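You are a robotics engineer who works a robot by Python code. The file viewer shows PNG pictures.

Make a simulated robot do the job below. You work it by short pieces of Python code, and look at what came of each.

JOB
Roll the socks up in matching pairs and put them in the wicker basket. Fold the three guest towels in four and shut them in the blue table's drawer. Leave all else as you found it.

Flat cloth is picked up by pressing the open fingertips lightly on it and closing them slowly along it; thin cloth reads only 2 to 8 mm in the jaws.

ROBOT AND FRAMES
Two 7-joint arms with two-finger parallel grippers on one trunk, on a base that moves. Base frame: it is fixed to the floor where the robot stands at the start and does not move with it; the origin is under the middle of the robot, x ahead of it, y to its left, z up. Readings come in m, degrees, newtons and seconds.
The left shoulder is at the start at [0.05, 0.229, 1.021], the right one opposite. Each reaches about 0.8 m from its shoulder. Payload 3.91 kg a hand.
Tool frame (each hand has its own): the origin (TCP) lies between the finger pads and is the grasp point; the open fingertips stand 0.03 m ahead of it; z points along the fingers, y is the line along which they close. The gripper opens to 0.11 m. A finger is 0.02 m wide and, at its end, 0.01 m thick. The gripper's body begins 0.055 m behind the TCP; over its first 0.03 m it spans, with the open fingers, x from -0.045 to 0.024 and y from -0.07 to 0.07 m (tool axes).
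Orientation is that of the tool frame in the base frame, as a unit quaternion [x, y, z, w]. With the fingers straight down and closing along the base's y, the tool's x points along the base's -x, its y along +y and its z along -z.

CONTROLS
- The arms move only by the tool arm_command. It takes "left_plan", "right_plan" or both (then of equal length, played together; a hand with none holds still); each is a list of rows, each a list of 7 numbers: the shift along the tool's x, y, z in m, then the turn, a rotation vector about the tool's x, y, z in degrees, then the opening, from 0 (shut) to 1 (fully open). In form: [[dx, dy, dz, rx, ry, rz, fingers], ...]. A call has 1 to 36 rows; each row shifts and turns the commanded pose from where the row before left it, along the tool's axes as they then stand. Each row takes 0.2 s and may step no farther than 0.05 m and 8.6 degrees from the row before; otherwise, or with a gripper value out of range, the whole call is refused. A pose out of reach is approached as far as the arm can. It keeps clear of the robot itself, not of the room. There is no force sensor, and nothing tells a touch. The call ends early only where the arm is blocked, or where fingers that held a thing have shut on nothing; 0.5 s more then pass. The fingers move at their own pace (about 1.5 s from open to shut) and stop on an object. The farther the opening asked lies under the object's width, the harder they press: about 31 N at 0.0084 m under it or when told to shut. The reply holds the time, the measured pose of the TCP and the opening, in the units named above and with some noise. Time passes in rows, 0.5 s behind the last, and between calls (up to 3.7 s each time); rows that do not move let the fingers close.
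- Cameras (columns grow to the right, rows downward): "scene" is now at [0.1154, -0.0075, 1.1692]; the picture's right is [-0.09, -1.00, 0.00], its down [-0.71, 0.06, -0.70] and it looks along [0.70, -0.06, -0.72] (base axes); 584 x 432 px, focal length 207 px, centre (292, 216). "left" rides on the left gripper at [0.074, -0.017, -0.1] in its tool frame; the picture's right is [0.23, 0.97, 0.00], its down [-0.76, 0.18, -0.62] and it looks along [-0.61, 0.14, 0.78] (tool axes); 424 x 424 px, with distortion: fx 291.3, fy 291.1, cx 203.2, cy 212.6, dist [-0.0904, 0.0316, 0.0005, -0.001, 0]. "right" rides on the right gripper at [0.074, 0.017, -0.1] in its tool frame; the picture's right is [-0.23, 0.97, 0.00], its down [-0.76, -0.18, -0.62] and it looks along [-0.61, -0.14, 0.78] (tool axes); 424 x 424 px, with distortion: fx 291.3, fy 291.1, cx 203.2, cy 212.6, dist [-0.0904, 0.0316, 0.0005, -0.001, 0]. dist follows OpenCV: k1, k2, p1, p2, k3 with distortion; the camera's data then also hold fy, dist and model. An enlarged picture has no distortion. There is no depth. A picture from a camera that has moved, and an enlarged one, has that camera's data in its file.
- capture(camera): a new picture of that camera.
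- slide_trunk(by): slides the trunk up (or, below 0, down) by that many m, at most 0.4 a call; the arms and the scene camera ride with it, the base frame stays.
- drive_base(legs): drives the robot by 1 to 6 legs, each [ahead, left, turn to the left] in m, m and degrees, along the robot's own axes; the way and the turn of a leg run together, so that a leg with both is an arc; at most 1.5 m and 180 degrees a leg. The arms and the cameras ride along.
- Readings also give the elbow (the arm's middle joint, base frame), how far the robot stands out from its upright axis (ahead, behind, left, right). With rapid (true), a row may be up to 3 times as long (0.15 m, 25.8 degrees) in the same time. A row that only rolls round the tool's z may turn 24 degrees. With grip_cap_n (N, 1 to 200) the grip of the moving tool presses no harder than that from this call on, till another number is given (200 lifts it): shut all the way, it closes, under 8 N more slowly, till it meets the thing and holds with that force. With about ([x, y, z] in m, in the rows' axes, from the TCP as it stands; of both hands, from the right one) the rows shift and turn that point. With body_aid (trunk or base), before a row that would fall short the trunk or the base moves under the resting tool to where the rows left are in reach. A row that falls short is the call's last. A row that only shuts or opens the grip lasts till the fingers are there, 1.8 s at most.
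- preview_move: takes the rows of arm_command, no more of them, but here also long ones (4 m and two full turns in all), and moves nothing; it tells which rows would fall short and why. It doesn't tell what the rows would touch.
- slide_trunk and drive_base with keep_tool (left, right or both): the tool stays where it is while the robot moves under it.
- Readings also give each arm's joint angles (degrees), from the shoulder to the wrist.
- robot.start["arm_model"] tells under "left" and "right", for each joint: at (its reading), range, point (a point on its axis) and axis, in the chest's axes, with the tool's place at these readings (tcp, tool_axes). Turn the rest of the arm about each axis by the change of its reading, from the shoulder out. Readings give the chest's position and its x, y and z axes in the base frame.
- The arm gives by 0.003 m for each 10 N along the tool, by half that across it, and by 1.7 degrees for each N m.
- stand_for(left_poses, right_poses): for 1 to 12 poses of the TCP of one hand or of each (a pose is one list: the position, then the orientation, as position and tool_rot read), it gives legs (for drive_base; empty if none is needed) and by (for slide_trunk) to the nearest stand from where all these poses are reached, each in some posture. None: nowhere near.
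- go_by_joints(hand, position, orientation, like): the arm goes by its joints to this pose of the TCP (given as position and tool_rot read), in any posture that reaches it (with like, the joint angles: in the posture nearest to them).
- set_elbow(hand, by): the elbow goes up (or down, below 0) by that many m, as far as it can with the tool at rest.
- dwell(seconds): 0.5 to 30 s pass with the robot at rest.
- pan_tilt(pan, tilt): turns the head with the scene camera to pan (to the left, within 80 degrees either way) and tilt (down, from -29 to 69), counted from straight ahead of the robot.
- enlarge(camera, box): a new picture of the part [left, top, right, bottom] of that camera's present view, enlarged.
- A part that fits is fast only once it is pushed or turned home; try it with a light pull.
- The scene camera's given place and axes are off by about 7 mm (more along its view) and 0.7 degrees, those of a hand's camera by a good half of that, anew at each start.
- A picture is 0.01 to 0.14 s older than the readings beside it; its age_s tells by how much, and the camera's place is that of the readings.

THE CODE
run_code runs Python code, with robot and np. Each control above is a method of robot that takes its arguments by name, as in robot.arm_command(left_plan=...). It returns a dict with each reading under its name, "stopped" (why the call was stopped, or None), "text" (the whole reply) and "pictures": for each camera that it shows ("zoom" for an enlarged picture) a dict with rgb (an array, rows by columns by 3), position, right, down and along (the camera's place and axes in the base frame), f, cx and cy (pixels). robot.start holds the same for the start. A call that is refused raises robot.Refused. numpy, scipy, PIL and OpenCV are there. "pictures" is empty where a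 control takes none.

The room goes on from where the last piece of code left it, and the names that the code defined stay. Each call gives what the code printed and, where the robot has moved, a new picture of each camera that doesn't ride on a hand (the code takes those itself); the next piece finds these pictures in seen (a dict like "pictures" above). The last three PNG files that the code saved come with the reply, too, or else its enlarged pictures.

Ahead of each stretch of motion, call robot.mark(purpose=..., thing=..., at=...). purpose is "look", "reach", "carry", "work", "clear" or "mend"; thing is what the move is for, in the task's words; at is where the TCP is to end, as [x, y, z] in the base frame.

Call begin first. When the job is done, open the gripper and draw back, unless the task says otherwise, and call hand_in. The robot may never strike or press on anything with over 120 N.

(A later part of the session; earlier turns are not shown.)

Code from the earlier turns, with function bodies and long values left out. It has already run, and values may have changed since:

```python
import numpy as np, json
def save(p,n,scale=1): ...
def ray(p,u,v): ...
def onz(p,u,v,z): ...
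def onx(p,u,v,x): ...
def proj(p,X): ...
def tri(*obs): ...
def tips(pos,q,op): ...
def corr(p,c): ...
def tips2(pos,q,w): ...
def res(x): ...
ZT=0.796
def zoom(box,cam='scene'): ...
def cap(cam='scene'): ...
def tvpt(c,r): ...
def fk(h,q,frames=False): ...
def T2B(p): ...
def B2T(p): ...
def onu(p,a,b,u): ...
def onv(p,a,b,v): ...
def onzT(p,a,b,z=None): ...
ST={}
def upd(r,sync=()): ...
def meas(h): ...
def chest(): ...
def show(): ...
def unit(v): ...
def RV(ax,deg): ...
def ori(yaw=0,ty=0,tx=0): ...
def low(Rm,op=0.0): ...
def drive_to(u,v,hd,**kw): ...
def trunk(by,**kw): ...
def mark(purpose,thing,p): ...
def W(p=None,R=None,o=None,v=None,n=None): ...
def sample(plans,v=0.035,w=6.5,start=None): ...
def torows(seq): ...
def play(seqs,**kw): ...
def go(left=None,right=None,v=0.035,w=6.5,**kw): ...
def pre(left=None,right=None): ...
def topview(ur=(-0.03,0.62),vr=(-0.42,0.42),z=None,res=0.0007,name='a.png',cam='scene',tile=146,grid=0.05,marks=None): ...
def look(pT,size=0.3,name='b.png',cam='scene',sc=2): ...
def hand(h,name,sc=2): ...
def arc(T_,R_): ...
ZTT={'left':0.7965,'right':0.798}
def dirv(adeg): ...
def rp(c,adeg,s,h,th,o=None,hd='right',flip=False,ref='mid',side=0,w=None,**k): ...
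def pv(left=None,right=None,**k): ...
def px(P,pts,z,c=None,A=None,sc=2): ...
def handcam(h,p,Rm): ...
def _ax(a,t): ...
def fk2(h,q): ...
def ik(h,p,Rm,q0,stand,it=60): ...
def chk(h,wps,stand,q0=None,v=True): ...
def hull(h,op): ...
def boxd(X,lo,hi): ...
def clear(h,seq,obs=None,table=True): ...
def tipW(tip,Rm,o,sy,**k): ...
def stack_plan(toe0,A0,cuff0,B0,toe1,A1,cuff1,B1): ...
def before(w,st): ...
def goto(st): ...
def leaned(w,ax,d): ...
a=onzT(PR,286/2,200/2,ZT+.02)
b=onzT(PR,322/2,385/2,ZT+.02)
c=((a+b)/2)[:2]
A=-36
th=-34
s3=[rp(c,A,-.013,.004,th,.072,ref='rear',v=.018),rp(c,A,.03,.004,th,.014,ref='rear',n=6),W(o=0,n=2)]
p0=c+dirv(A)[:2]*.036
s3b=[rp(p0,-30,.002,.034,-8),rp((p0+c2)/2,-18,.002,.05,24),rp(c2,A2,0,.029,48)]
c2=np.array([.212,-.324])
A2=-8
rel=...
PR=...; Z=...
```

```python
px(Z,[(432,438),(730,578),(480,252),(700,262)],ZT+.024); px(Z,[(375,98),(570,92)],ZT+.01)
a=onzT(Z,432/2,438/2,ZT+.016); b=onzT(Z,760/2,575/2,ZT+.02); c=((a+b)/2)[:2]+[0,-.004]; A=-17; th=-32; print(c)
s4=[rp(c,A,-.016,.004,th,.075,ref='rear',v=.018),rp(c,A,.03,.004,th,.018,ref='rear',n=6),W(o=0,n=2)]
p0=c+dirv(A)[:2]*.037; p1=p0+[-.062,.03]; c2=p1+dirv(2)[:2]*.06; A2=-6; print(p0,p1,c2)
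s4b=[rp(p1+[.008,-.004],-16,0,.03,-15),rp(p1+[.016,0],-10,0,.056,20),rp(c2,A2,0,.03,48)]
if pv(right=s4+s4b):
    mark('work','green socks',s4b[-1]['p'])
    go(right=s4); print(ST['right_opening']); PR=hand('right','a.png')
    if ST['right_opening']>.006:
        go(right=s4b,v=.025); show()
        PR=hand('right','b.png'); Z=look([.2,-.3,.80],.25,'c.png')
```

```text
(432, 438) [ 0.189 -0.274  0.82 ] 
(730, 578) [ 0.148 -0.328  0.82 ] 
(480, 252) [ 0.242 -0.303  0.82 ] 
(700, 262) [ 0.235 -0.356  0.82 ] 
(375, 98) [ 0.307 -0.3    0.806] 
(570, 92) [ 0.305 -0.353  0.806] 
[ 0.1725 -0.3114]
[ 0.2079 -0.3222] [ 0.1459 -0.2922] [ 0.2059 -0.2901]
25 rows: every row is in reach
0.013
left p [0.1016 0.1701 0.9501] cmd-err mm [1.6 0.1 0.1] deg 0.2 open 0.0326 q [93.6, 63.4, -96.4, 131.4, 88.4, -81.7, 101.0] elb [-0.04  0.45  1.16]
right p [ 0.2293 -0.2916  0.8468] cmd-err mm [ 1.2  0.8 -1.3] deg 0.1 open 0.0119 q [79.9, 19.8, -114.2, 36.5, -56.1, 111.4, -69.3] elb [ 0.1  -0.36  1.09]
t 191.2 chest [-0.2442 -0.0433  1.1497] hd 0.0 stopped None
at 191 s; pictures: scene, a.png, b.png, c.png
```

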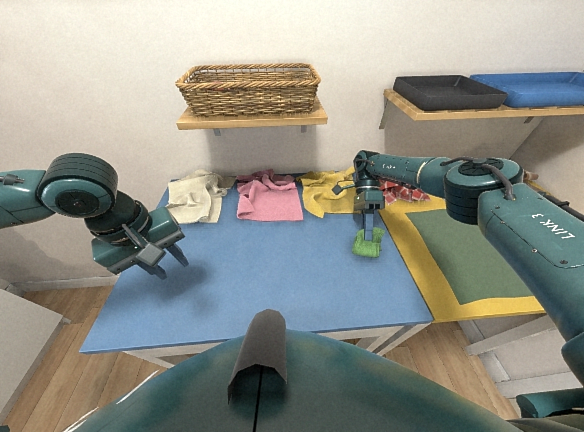

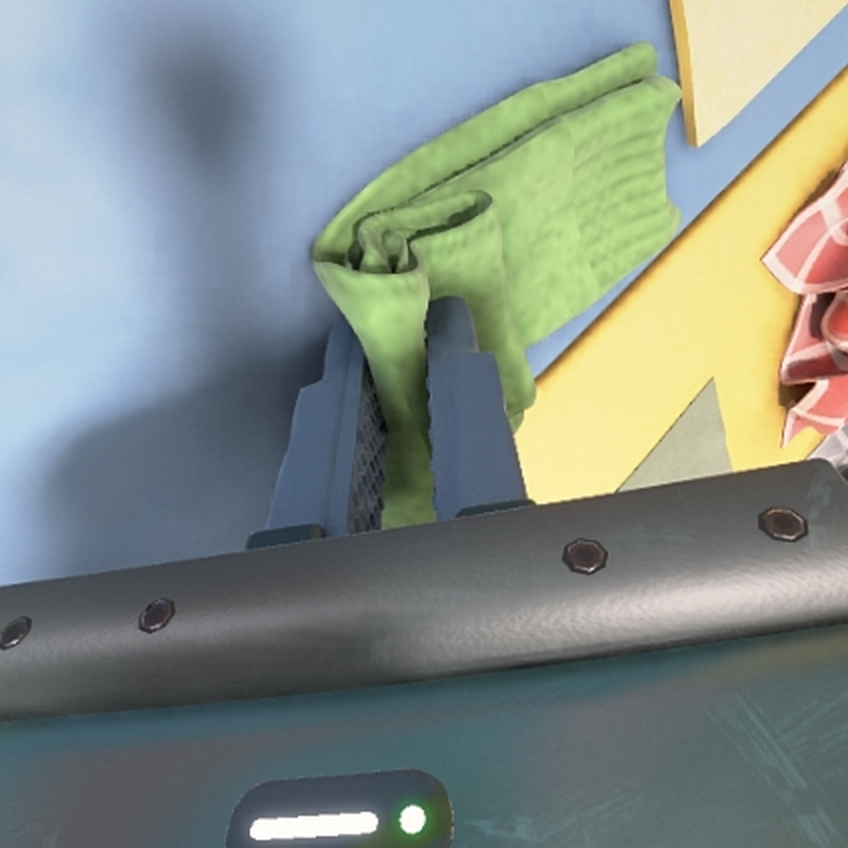

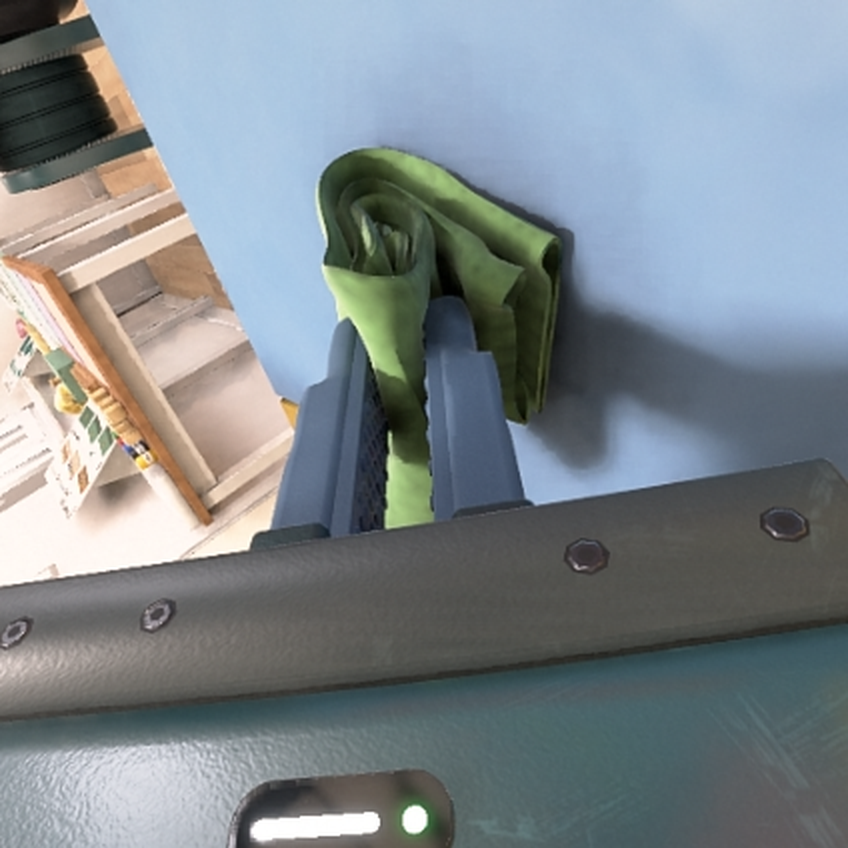

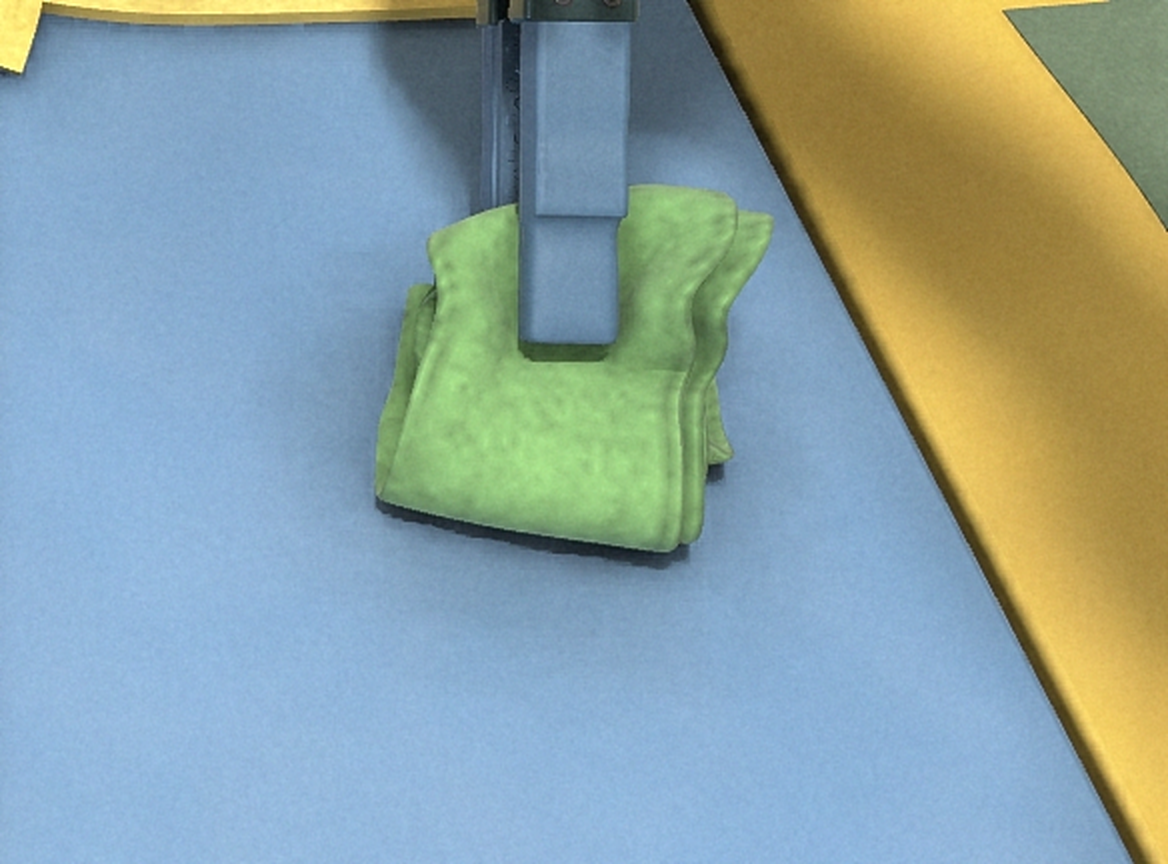

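```python
rel=[rp(c2,A2,-.001,.033,37,.026,ref='rear',n=2),rp(c2,A2,.002,.031,17,.05,ref='rear',n=2),rp(c2,A2,.003,.027,8,.08,ref='rear',n=3)]
G=np.array([.203,-.293]); RG=ori(-96,ty=22)
rel+=[W(rel[-1]['p']+[0,0,.035],o=.09),W([G[0],G[1]-.018,.888],RG,.1)]
if pv(right=rel):
    mark('reach','green sock roll',[*G,.83])
    go(right=rel); show()
    PR=hand('right','b.png'); Z=look([.2,-.29,.80],.25,'c.png')
```

```text
14 rows: every row is in reach
left p [0.1017 0.1703 0.9499] cmd-err mm [ 1.7  0.3 -0.1] deg 0.2 open 0.0326 q [93.6, 63.4, -96.4, 131.4, 88.3, -81.7, 101.0] elb [-0.04  0.45  1.16]
right p [ 0.2037 -0.3099  0.8872] cmd-err mm [ 0.7  1.1 -0.8] deg 0.3 open 0.1008 q [93.7, 64.2, -110.7, 102.3, -73.6, 58.1, -53.5] elb [-0.04 -0.54  1.15]
t 194.7 chest [-0.244  -0.0432  1.1498] hd 0.0 stopped None
at 195 s; pictures: scene, b.png, c.png
```

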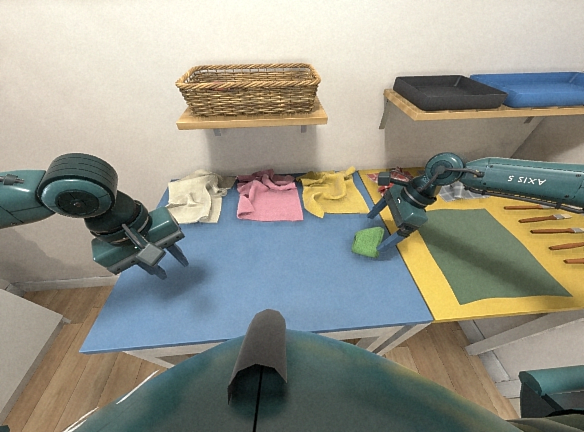

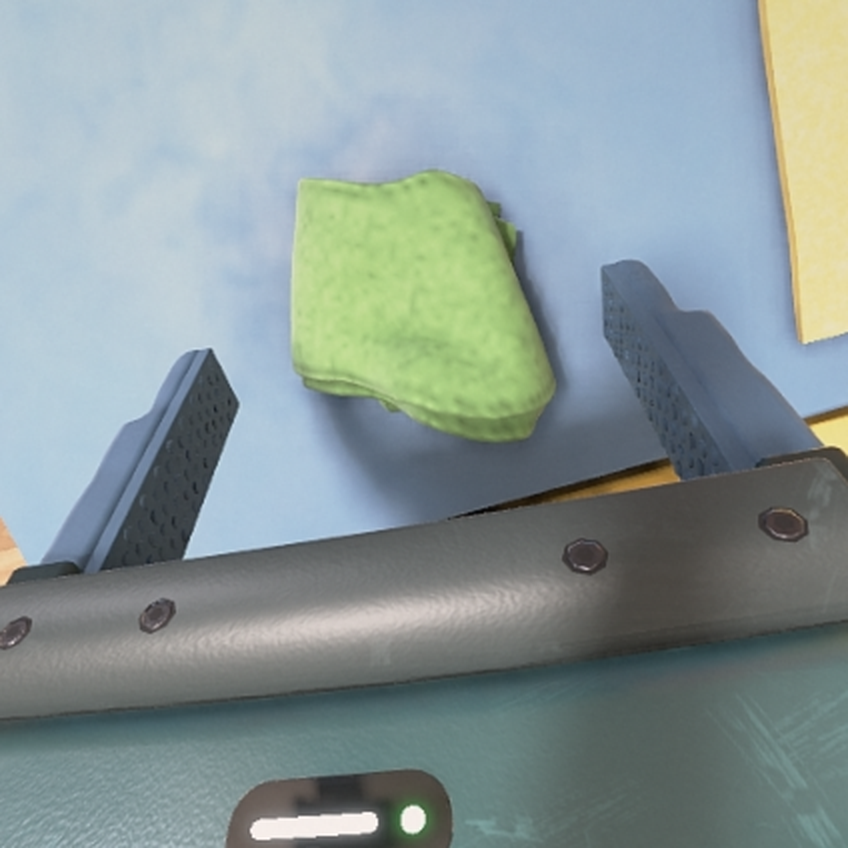

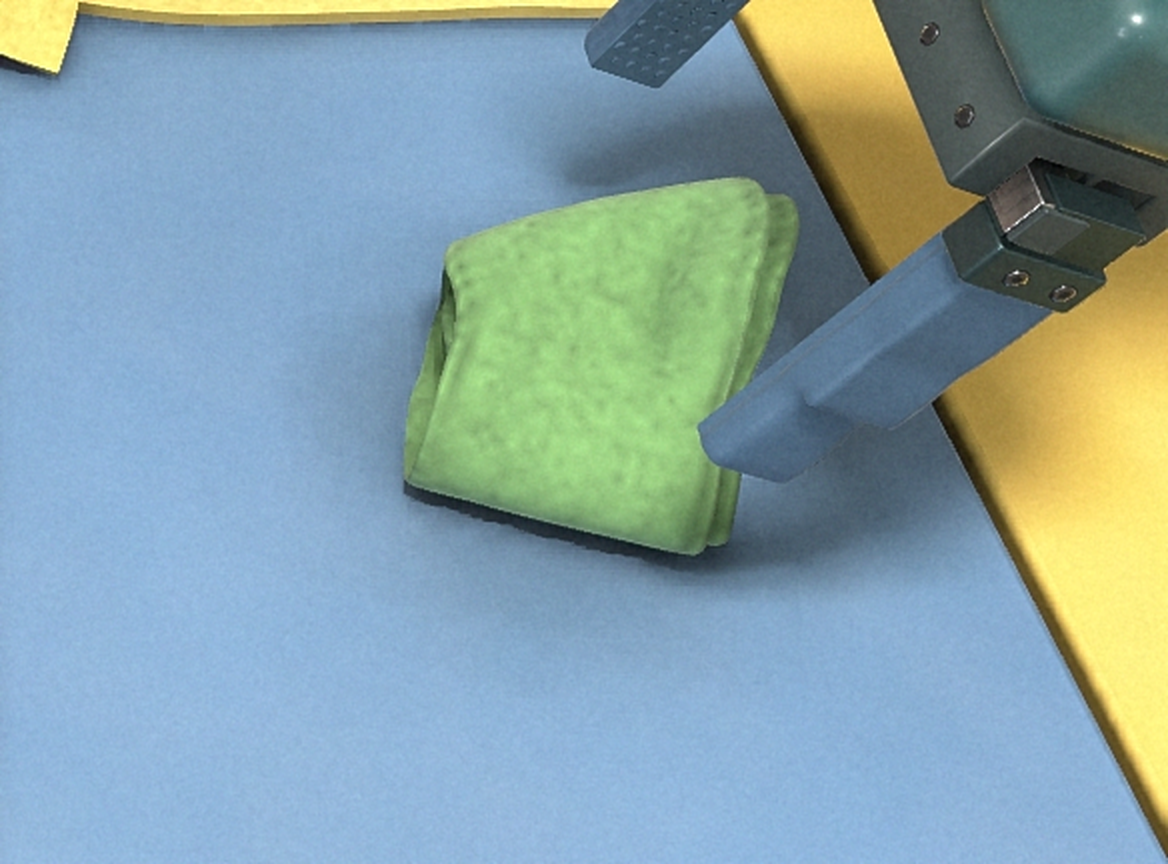

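```python
G=np.array([.205,-.293]); RG=ori(-97,ty=22)
go(right=[W([*G,ZTT['right']+low(RG)+.0015],RG,.1,v=.025),W(o=.02,n=6),W(o=0,n=2)],grip_cap_n=9); print(ST['right_opening']); hand('right','a.png')
if ST['right_opening']>.012:
    up=[W([.2,-.298,.90]),W([.245,-.32,1.115],ori(-185,ty=22))]
    PB=np.array([.492,.004,1.143])
    if pv(right=up):
        mark('carry','green sock roll',PB)
        go(right=up,v=.04); goto((-.235,.04,1.25,15)); show()
        PR=hand('right','b.png'); zb3=look([.45,-.05,1.16],.5,'c.png')
```

```text
0.0205
18 rows: every row is in reach
left p [0.0465 0.3327 1.0501] cmd-err mm [0. 0. 0.] deg 0.0 open 0.0326 q [95.3, 63.2, -98.2, 131.3, 88.6, -80.9, 101.0] elb [-0.16  0.57  1.26]
right p [ 0.3075 -0.105   1.2143] cmd-err mm [0. 0. 0.] deg 0.0 open 0.0178 q [125.8, 56.8, -109.0, 106.8, -86.3, 82.3, 53.3] elb [ 0.08 -0.37  1.35]
t 210.2 chest [-0.2354  0.0395  1.2501] hd 14.5 stopped None
at 210 s; pictures: scene, a.png, b.png, c.png
```

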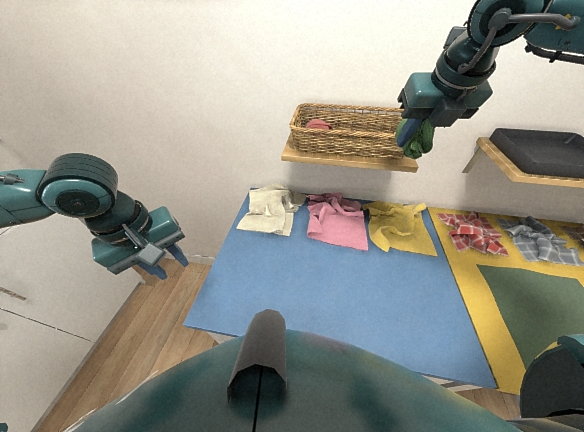

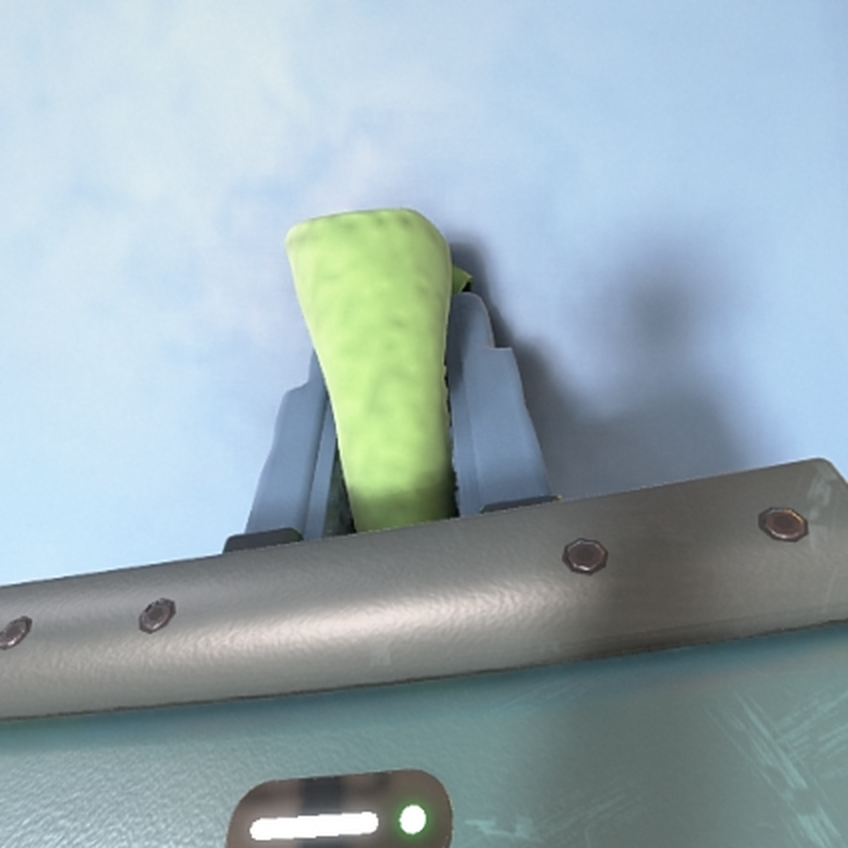

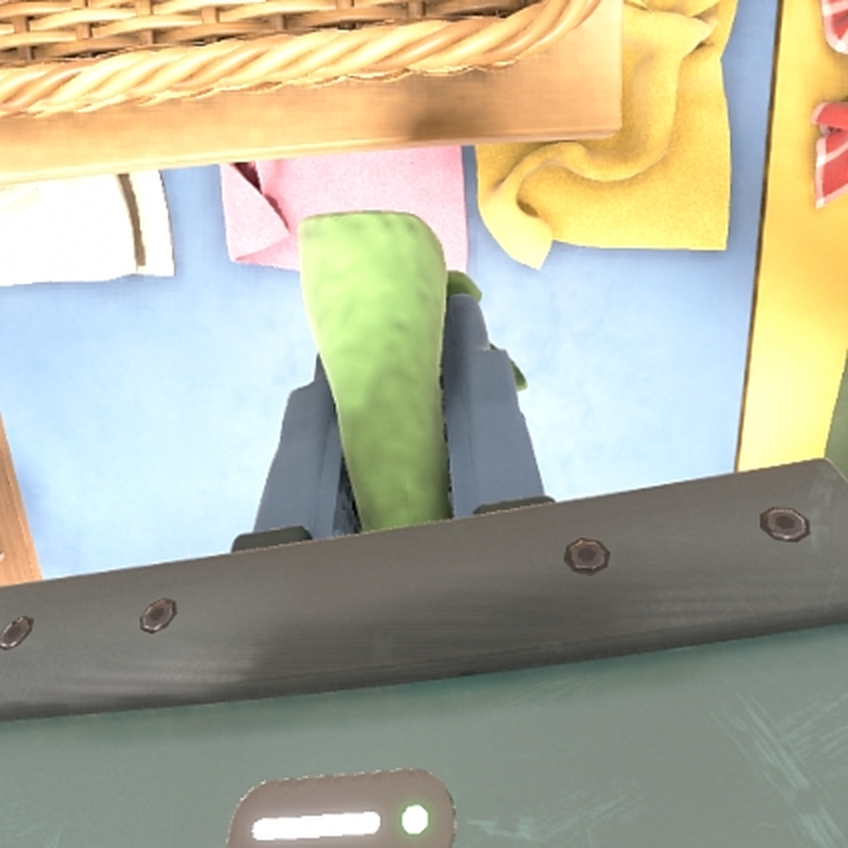

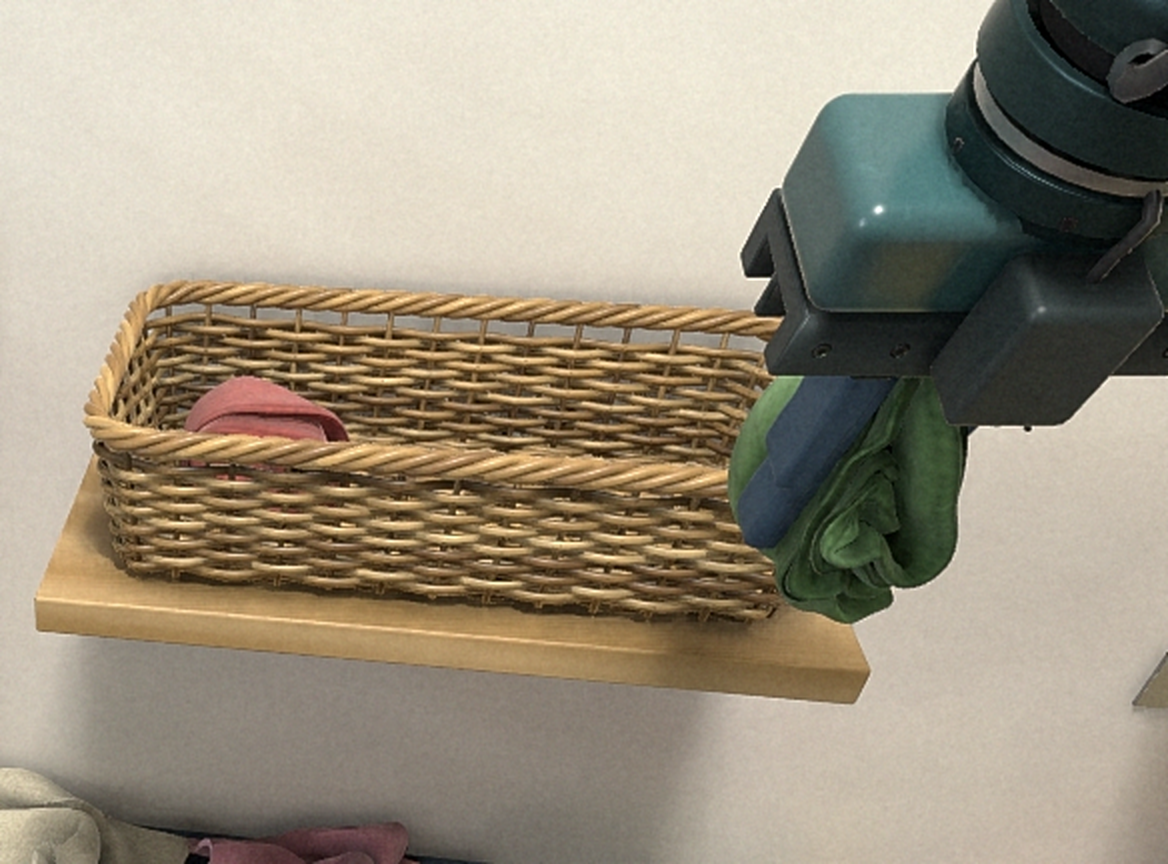

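```python
RB=RV([1,0,0],24)@ori(-180,ty=20); PB=np.array([.496,.0,1.143])
inb=[W([.385,-.05,1.255],RV([1,0,0],9)@ori(-176,ty=21)),W([.486,-.01,1.24],RB),W([.495,-.004,1.175],v=.025),W(PB,v=.015)]
clear('right',sample({'right':inb})['right'])
if pv(right=inb):
    go(right=inb); show()
    PR=hand('right','b.png'); zb3=look([.48,0.02,1.14],.4,'a.png')
```

```text
right {'shelf': 0.01, 'bfront': 0.013, 'bback': 0.042, 'bright': 0.047, 'wall': 0.032}
12 rows: every row is in reach
left p [0.0465 0.3328 1.0502] cmd-err mm [0.  0.1 0.1] deg 0.0 open 0.0326 q [95.2, 63.2, -98.3, 131.3, 88.5, -80.8, 101.0] elb [-0.16  0.57  1.26]
right p [ 0.4967 -0.0002  1.1427] cmd-err mm [ 0.7 -0.2 -0.3] deg 0.1 open 0.0176 q [99.8, 28.4, -100.5, 48.8, -71.6, 61.4, 36.7] elb [ 0.17 -0.23  1.3 ]
t 212.9 chest [-0.2354  0.0393  1.251 ] hd 14.5 stopped None
at 213 s; pictures: scene, b.png, a.png
```

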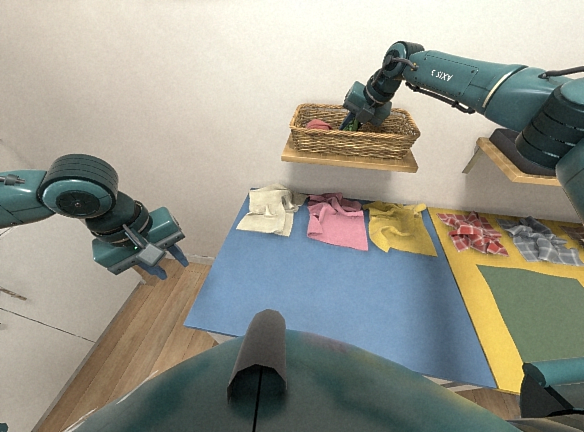

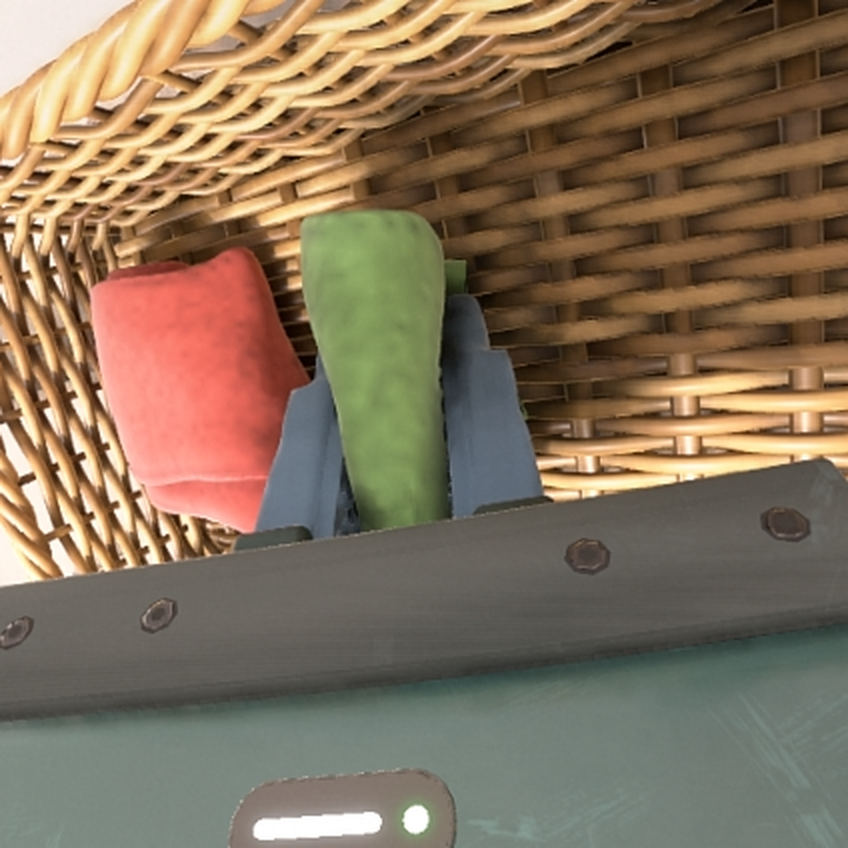

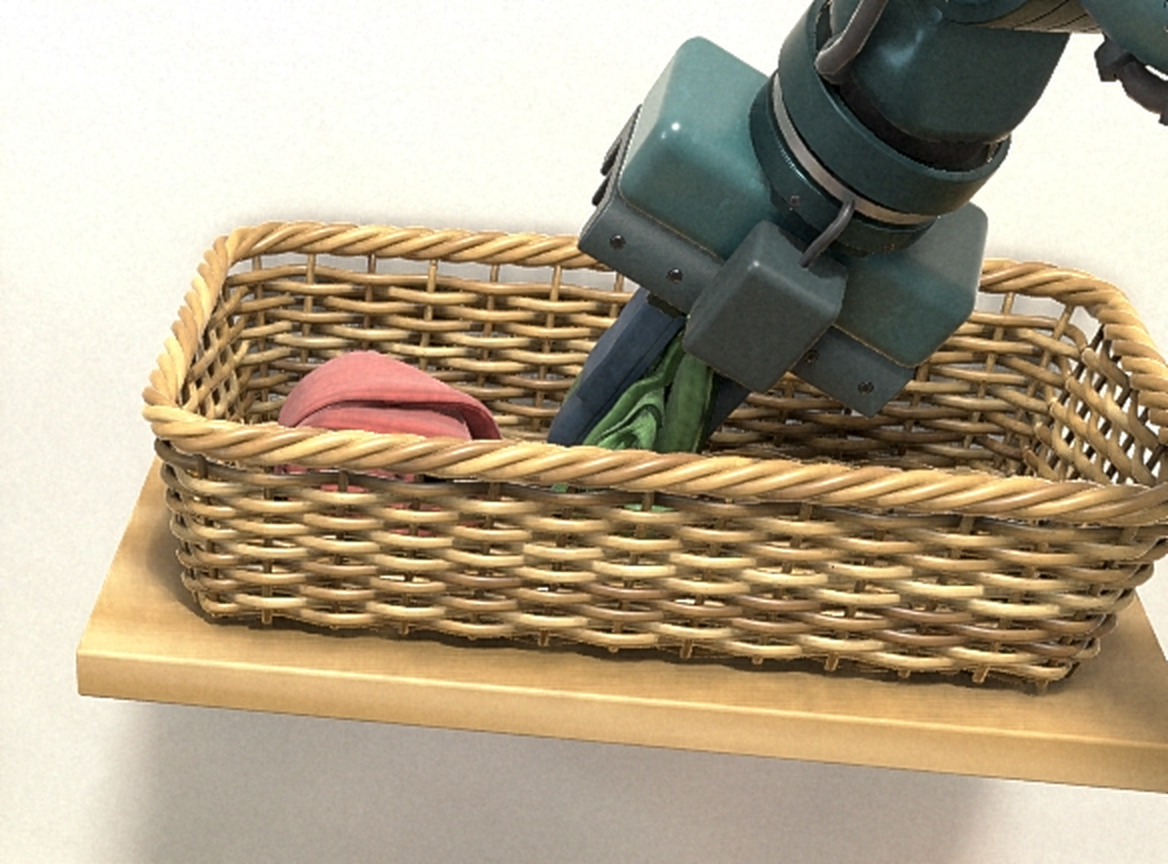

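```python
rt=PB+RB[:,2]*.03-RB[:,1]*.009
R2=RV([1,0,0],9)@ori(-180,ty=19)
rel=[tipW(rt+[0,.001,.004],RV([1,0,0],17)@ori(-180,ty=20),.038,-1,n=2),tipW(rt+[0,.002,.007],R2,.074,-1,n=3)]
rel+=[W(rel[-1]['p']+[-.012,0,.05],v=.02),W(rel[-1]['p']+[-.035,0,.11])]
clear('right',sample({'right':rel})['right'])
if pv(right=rel):
    mark('clear','green sock roll',rel[-1]['p'])
    go(right=rel); show()
    PR=hand('right','b.png'); zb3=look([.48,0.02,1.14],.4,'a.png'); tv=topview((.25,.62),(-.42,.42),name='c.png')
```

```text
right {'shelf': 0.008, 'bfront': 0.013, 'bback': 0.042, 'bright': 0.047, 'wall': 0.03}
11 rows: every row is in reach
left p [0.0465 0.3327 1.0503] cmd-err mm [0.  0.  0.2] deg 0.0 open 0.0326 q [95.2, 63.2, -98.3, 131.3, 88.5, -80.8, 101.0] elb [-0.16  0.57  1.26]
right p [ 0.4621 -0.02    1.2606] cmd-err mm [ 0.6 -0.7  0.5] deg 0.2 open 0.0744 q [114.4, 24.3, -103.8, 47.5, -75.8, 82.0, 38.7] elb [ 0.16 -0.21  1.37]
t 215.5 chest [-0.2355  0.0392  1.251 ] hd 14.6 stopped None
at 215 s; pictures: scene, b.png, a.png, c.png
```

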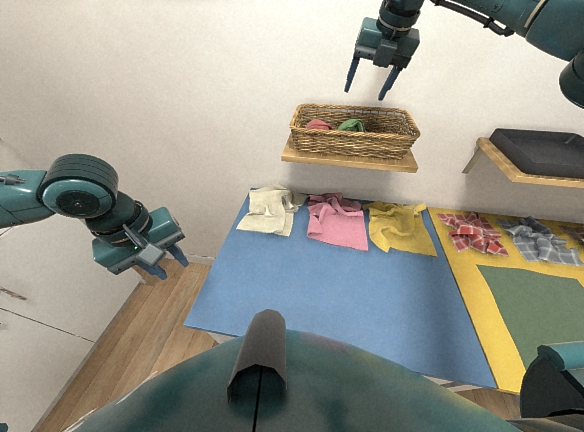

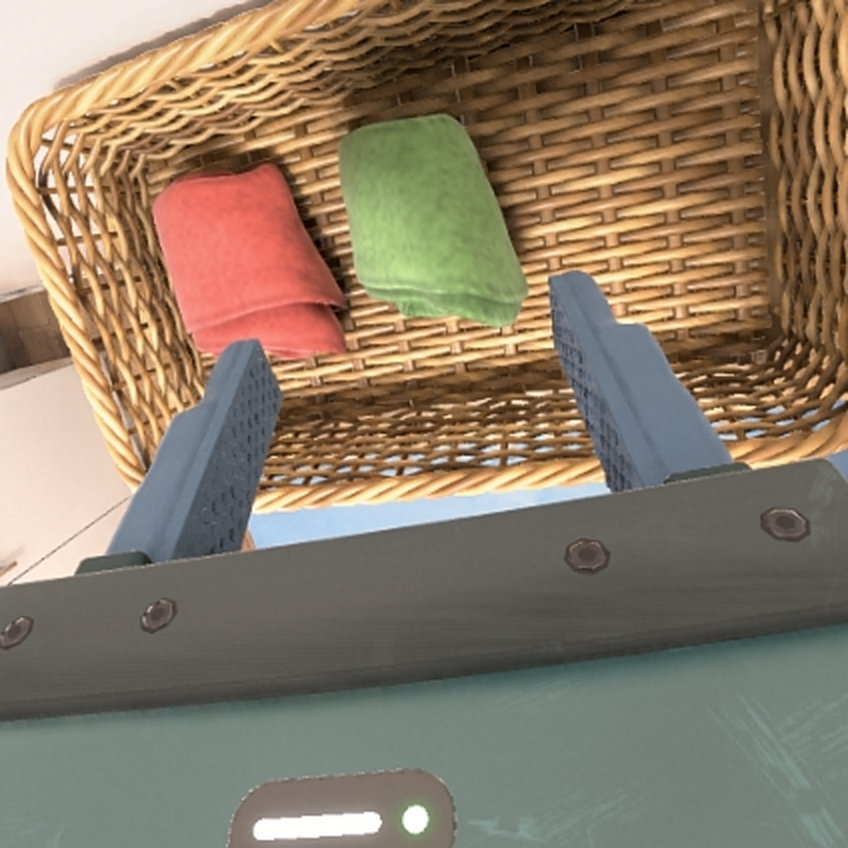

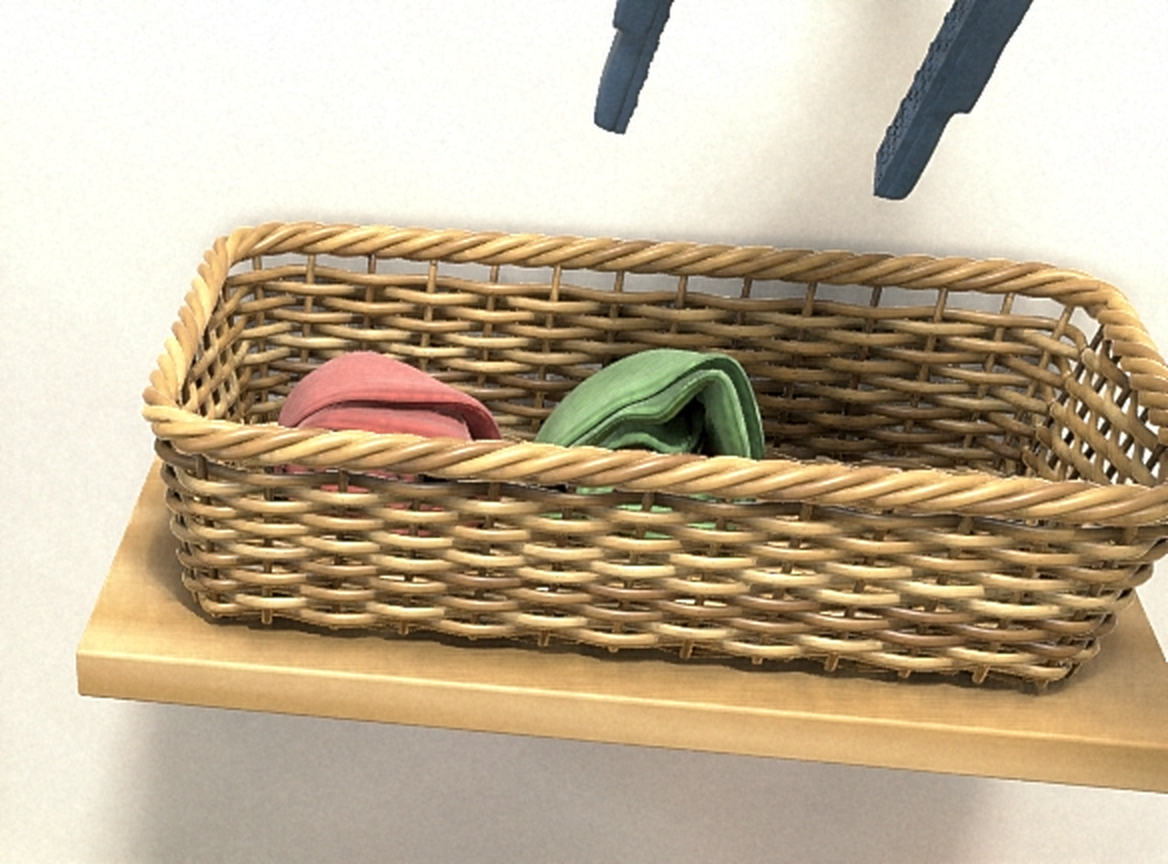

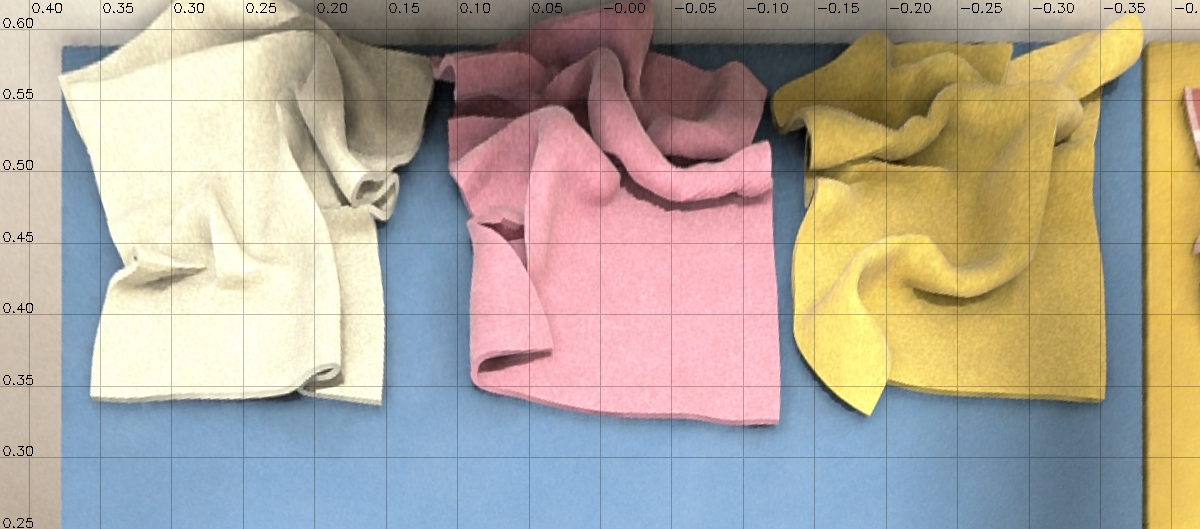

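```python
def corner(hd,c,lean,bite=.03,A=0,w=.037,hp=.003):
    "pinch a flat corner: c is on the edge; the far finger pins the cloth, the near one gathers the edge"
    f=lambda s,h,th,o,**k: leaned(rp(c,A,s,h,th,o,hd=hd,ref='front',**k),dirv(A),lean)
    return [f(bite-.022,.045,-14,w),f(bite,hp+.001,-6,w,v=.018),f(bite,hp-.001,-12,0,n=7),W(n=1)]
st=(-.29,.23,1.17,0)
l=corner('left',(.338,.341),-5); r=corner('right',(.336,.168),7)
for h,L_ in(('left',l),('right',r)):
    clear(h,[(w['p'],w['R'],w['o']/.11) for w in L_[:3]])
    sg=1 if h=='left' else -1
    chk(h,L_[:3]+[W([.15,.22+sg*.135,1.33],ori(-90,tx=-60)),W([.05,.22+sg*.135,1.25],ori(-90,tx=-50)),W([.27,.22+sg*.135,1.08],ori(-90,tx=-20)),W([.04,.22+sg*.135,.84],ori(-90,tx=-25))],st,[90,50,-100,100,85,-80,-40] if h=='left' else [90,50,-105,95,-85,75,-50])
from scipy.spatial import cKDTree
def gap(wl,wr): 
    a=hull('left',wl['o'] or 0)@wl['R'].T+wl['p']; b=hull('right',wr['o'] or 0)@wr['R'].T+wr['p']; return cKDTree(a).query(b)[0].min()
print(gap(l[1],r[1]),gap(l[2],r[2]))
```

```text
left {}
[0.321 0.344 0.867] [ 81.  21. -98.  64.  80. -63. -42.] err 0.000 0.0 margin 44 j2 elb [0.05 0.55 1.12]
[0.346 0.344 0.829] [ 76.   7. -95.  34.  89. -67. -63.] err 0.000 0.0 margin 30 j2 elb [0.06 0.48 1.09]
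[0.362 0.344 0.828] [ 76.   8. -96.  36.  86. -62. -60.] err 0.000 0.0 margin 31 j2 elb [0.06 0.48 1.09]
[0.15  0.355 1.33 ] [135.  40. -86. 116.  77. -90. -14.] err 0.000 0.0 margin 25 j6 elb [-0.06  0.64  1.35]
[0.05  0.355 1.25 ] [144.  43. -89. 135.  94. -90.   2.] err 0.000 0.0 margin 9 j4 elb [-0.1   0.66  1.36]
[0.27  0.355 1.08 ] [ 112.   29. -106.   88.   92.  -75.  -31.] err 0.000 0.0 margin 40 j6 elb [0.02 0.59 1.27]
[0.04  0.355 0.84 ] [  83.   36. -122.  134.   35.  -78.   23.] err 0.000 0.0 margin 10 j4 elb [0.02 0.63 1.13]
right {'shelf': 0.025, 'bfront': 0.039, 'bleft': 0.039}
[0.319 0.164 0.868] [  84.   14. -103.   61.  -95.   60.  -39.] err 0.000 0.0 margin 37 j2 elb [ 0.06 -0.06  1.13]
[0.344 0.164 0.831] [ 77.   0. -98.  28. -85.  66. -62.] err 0.000 0.0 margin 23 j2 elb [0.06 0.02 1.1 ]
[0.36  0.164 0.83 ] [  77.    2. -100.   31.  -88.   60.  -59.] err 0.000 0.0 margin 25 j2 elb [0.06 0.01 1.1 ]
[0.15  0.085 1.33 ] [ 139.   44.  -90.  118. -101.   87.  -16.] err 0.000 0.0 margin 26 j4 elb [-0.08 -0.2   1.35]
[0.05  0.085 1.25 ] [144.  48. -90. 137. -86.  90.  -1.] err 0.000 0.0 margin 7 j4 elb [-0.11 -0.21  1.35]
[0.27  0.085 1.08 ] [ 113.   32. -106.   90.  -88.   75.  -33.] err 0.000 0.0 margin 40 j6 elb [ 0.01 -0.15  1.27]
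[0.04  0.085 0.84 ] [  83.   41. -123.  136. -147.   76.   20.] err 0.000 0.0 margin 8 j4 elb [ 0.   -0.19  1.13]
0.043739899896664616 0.043282085052732955
at 215 s; pictures: none, as the robot has not moved
```

```python
st=(-.28,.23,1.17,0)
hl=dict(l[0]); hl['p']=np.array([.23,.365,.915]); hr=dict(r[0]); hr['p']=np.array([.23,.13,.915])
bl,br=before(hl,st),before(hr,st); print(bl['p'],br['p'])
pl=[W([.13,.33,1.04],ori(-35)),bl]; pr=[W([.29,.03,1.22],ori(-125,ty=12,tx=-8)),br]
sq=sample({'left':pl,'right':pr},v=.04); clear('right',sq['right']); print(min(gap(W(a[0],a[1],.05),W(b[0],b[1],.05)) for a,b in zip(sq['left'],sq['right'])))
if pv(left=pl,right=pr):
    mark('reach','cream towel',r[2]['p'])
    go(left=pl,right=pr,v=.04); goto(st); show()
    PL=hand('left','a.png'); PR=hand('right','b.png'); Z=look([.38,.25,.80],.4,'c.png')
```

```text
[0.2243 0.298  0.996 ] [0.2833 0.0705 0.996 ]
right {'shelf': 0.042, 'bfront': 0.041}
0.0984267888525522
22 rows: every row is in reach
left p [0.2299 0.363  0.9168] cmd-err mm [0. 0. 0.] deg 0.0 open 0.0354 q [88.7, 37.3, -100.9, 99.0, 76.2, -68.1, -23.9] elb [0.03 0.63 1.16]
right p [0.2294 0.1276 0.9178] cmd-err mm [0. 0. 0.] deg 0.0 open 0.0383 q [97.4, 30.6, -112.4, 97.4, -97.3, 59.0, -19.4] elb [ 0.04 -0.14  1.2 ]
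t 224.3 chest [-0.2798  0.229   1.1701] hd -0.1 stopped None
at 224 s; pictures: scene, a.png, b.png, c.png
```

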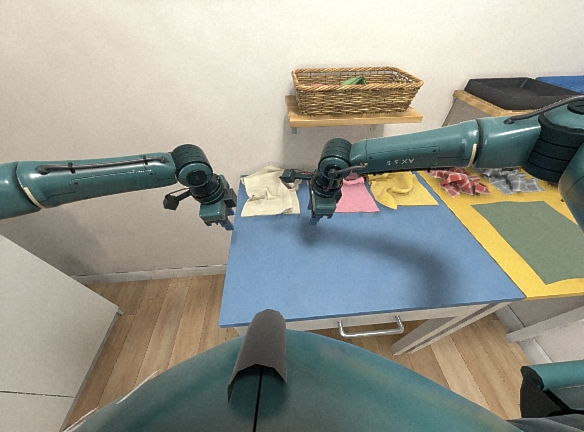

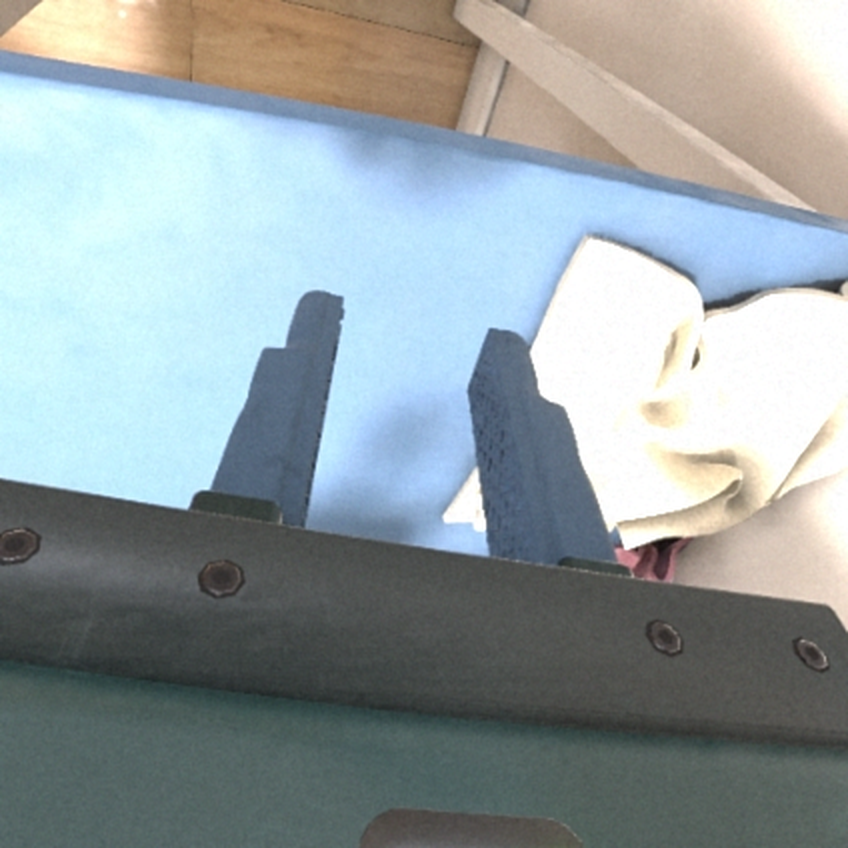

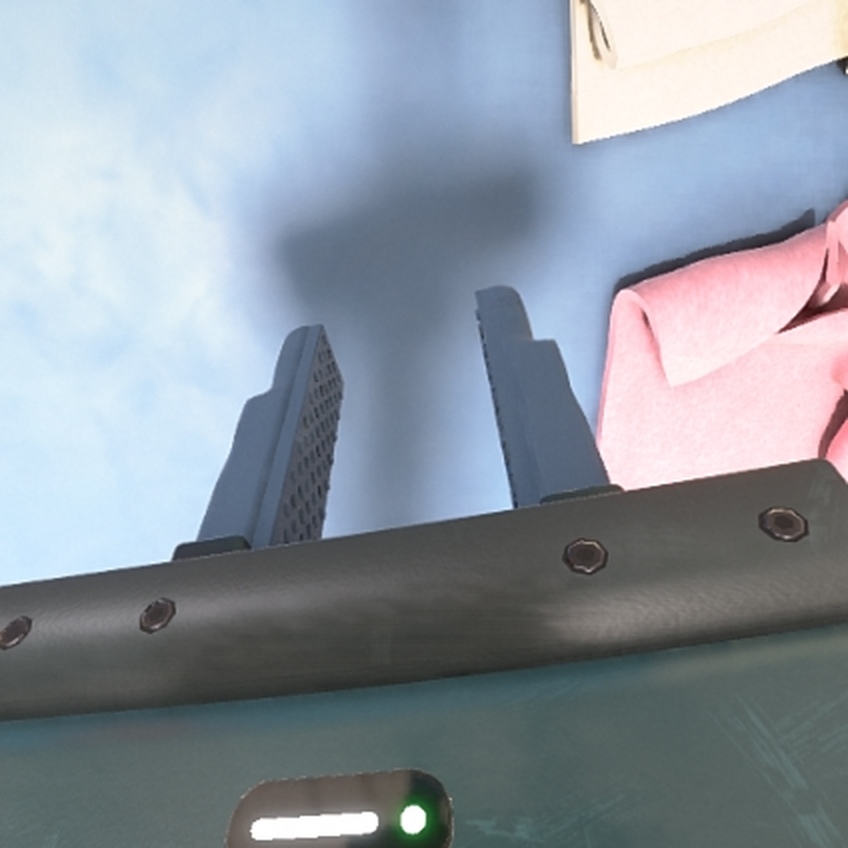

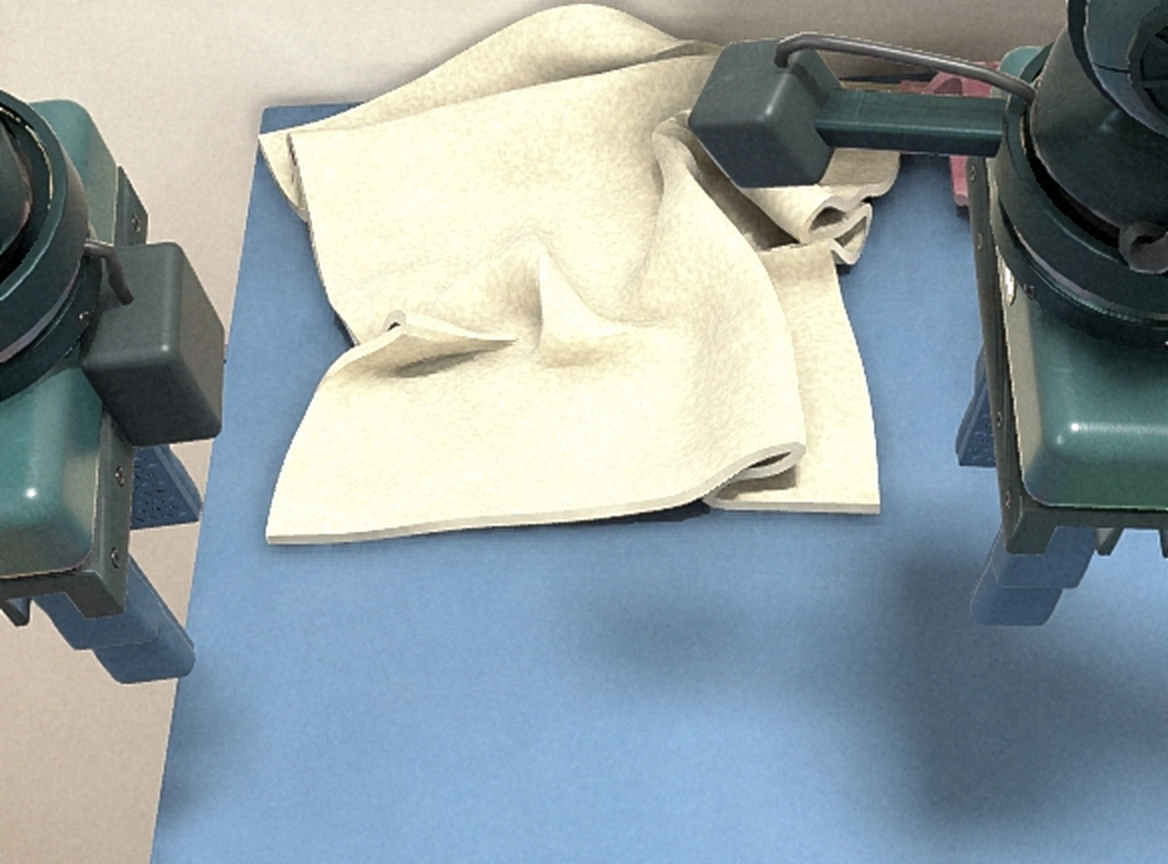

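```python
px(PL,[(589,237)],ZT+.004); px(PR,[(580,143)],ZT+.004); px(Z,[(267,537),(879,505)],ZT+.004)
cl=onzT(PL,589/2,237/2,ZT+.004); cr=onzT(PR,580/2,143/2,ZT+.004)
assert abs(cl[0]-.338)<.01 and abs(cr[0]-.336)<.01 and abs(cl[1]-.356)<.01 and abs(cr[1]-.153)<.01
l=corner('left',(cl[0],cl[1]-.014),-5); r=corner('right',(cr[0],cr[1]+.014),6)
if pv(left=l,right=r):
    go(left=l,right=r,grip_cap_n=200); show()
    PL=hand('left','a.png'); PR=hand('right','b.png'); Z=look([.36,.25,.80],.4,'c.png')
```

```text
(589, 237) [0.337 0.358 0.8  ] 
(580, 143) [0.333 0.152 0.8  ] 
(267, 537) [0.339 0.355 0.8  ] 
(879, 505) [0.336 0.153 0.8  ] 
15 rows: every row is in reach
left p [0.361  0.3465 0.8285] cmd-err mm [ 0.  -0.1  0.2] deg 0.3 open 0.0042 q [77.1, 11.8, -98.1, 43.4, 86.3, -61.0, -55.8] elb [0.07 0.5  1.1 ]
right p [0.3563 0.1626 0.8297] cmd-err mm [-0.6  0.2 -0.2] deg 0.5 open 0.0031 q [79.6, 4.2, -106.4, 39.1, -85.4, 58.3, -53.3] elb [ 0.07 -0.    1.11]
t 232.5 chest [-0.2801  0.229   1.1706] hd -0.1 stopped None
at 233 s; pictures: scene, a.png, b.png, c.png
```

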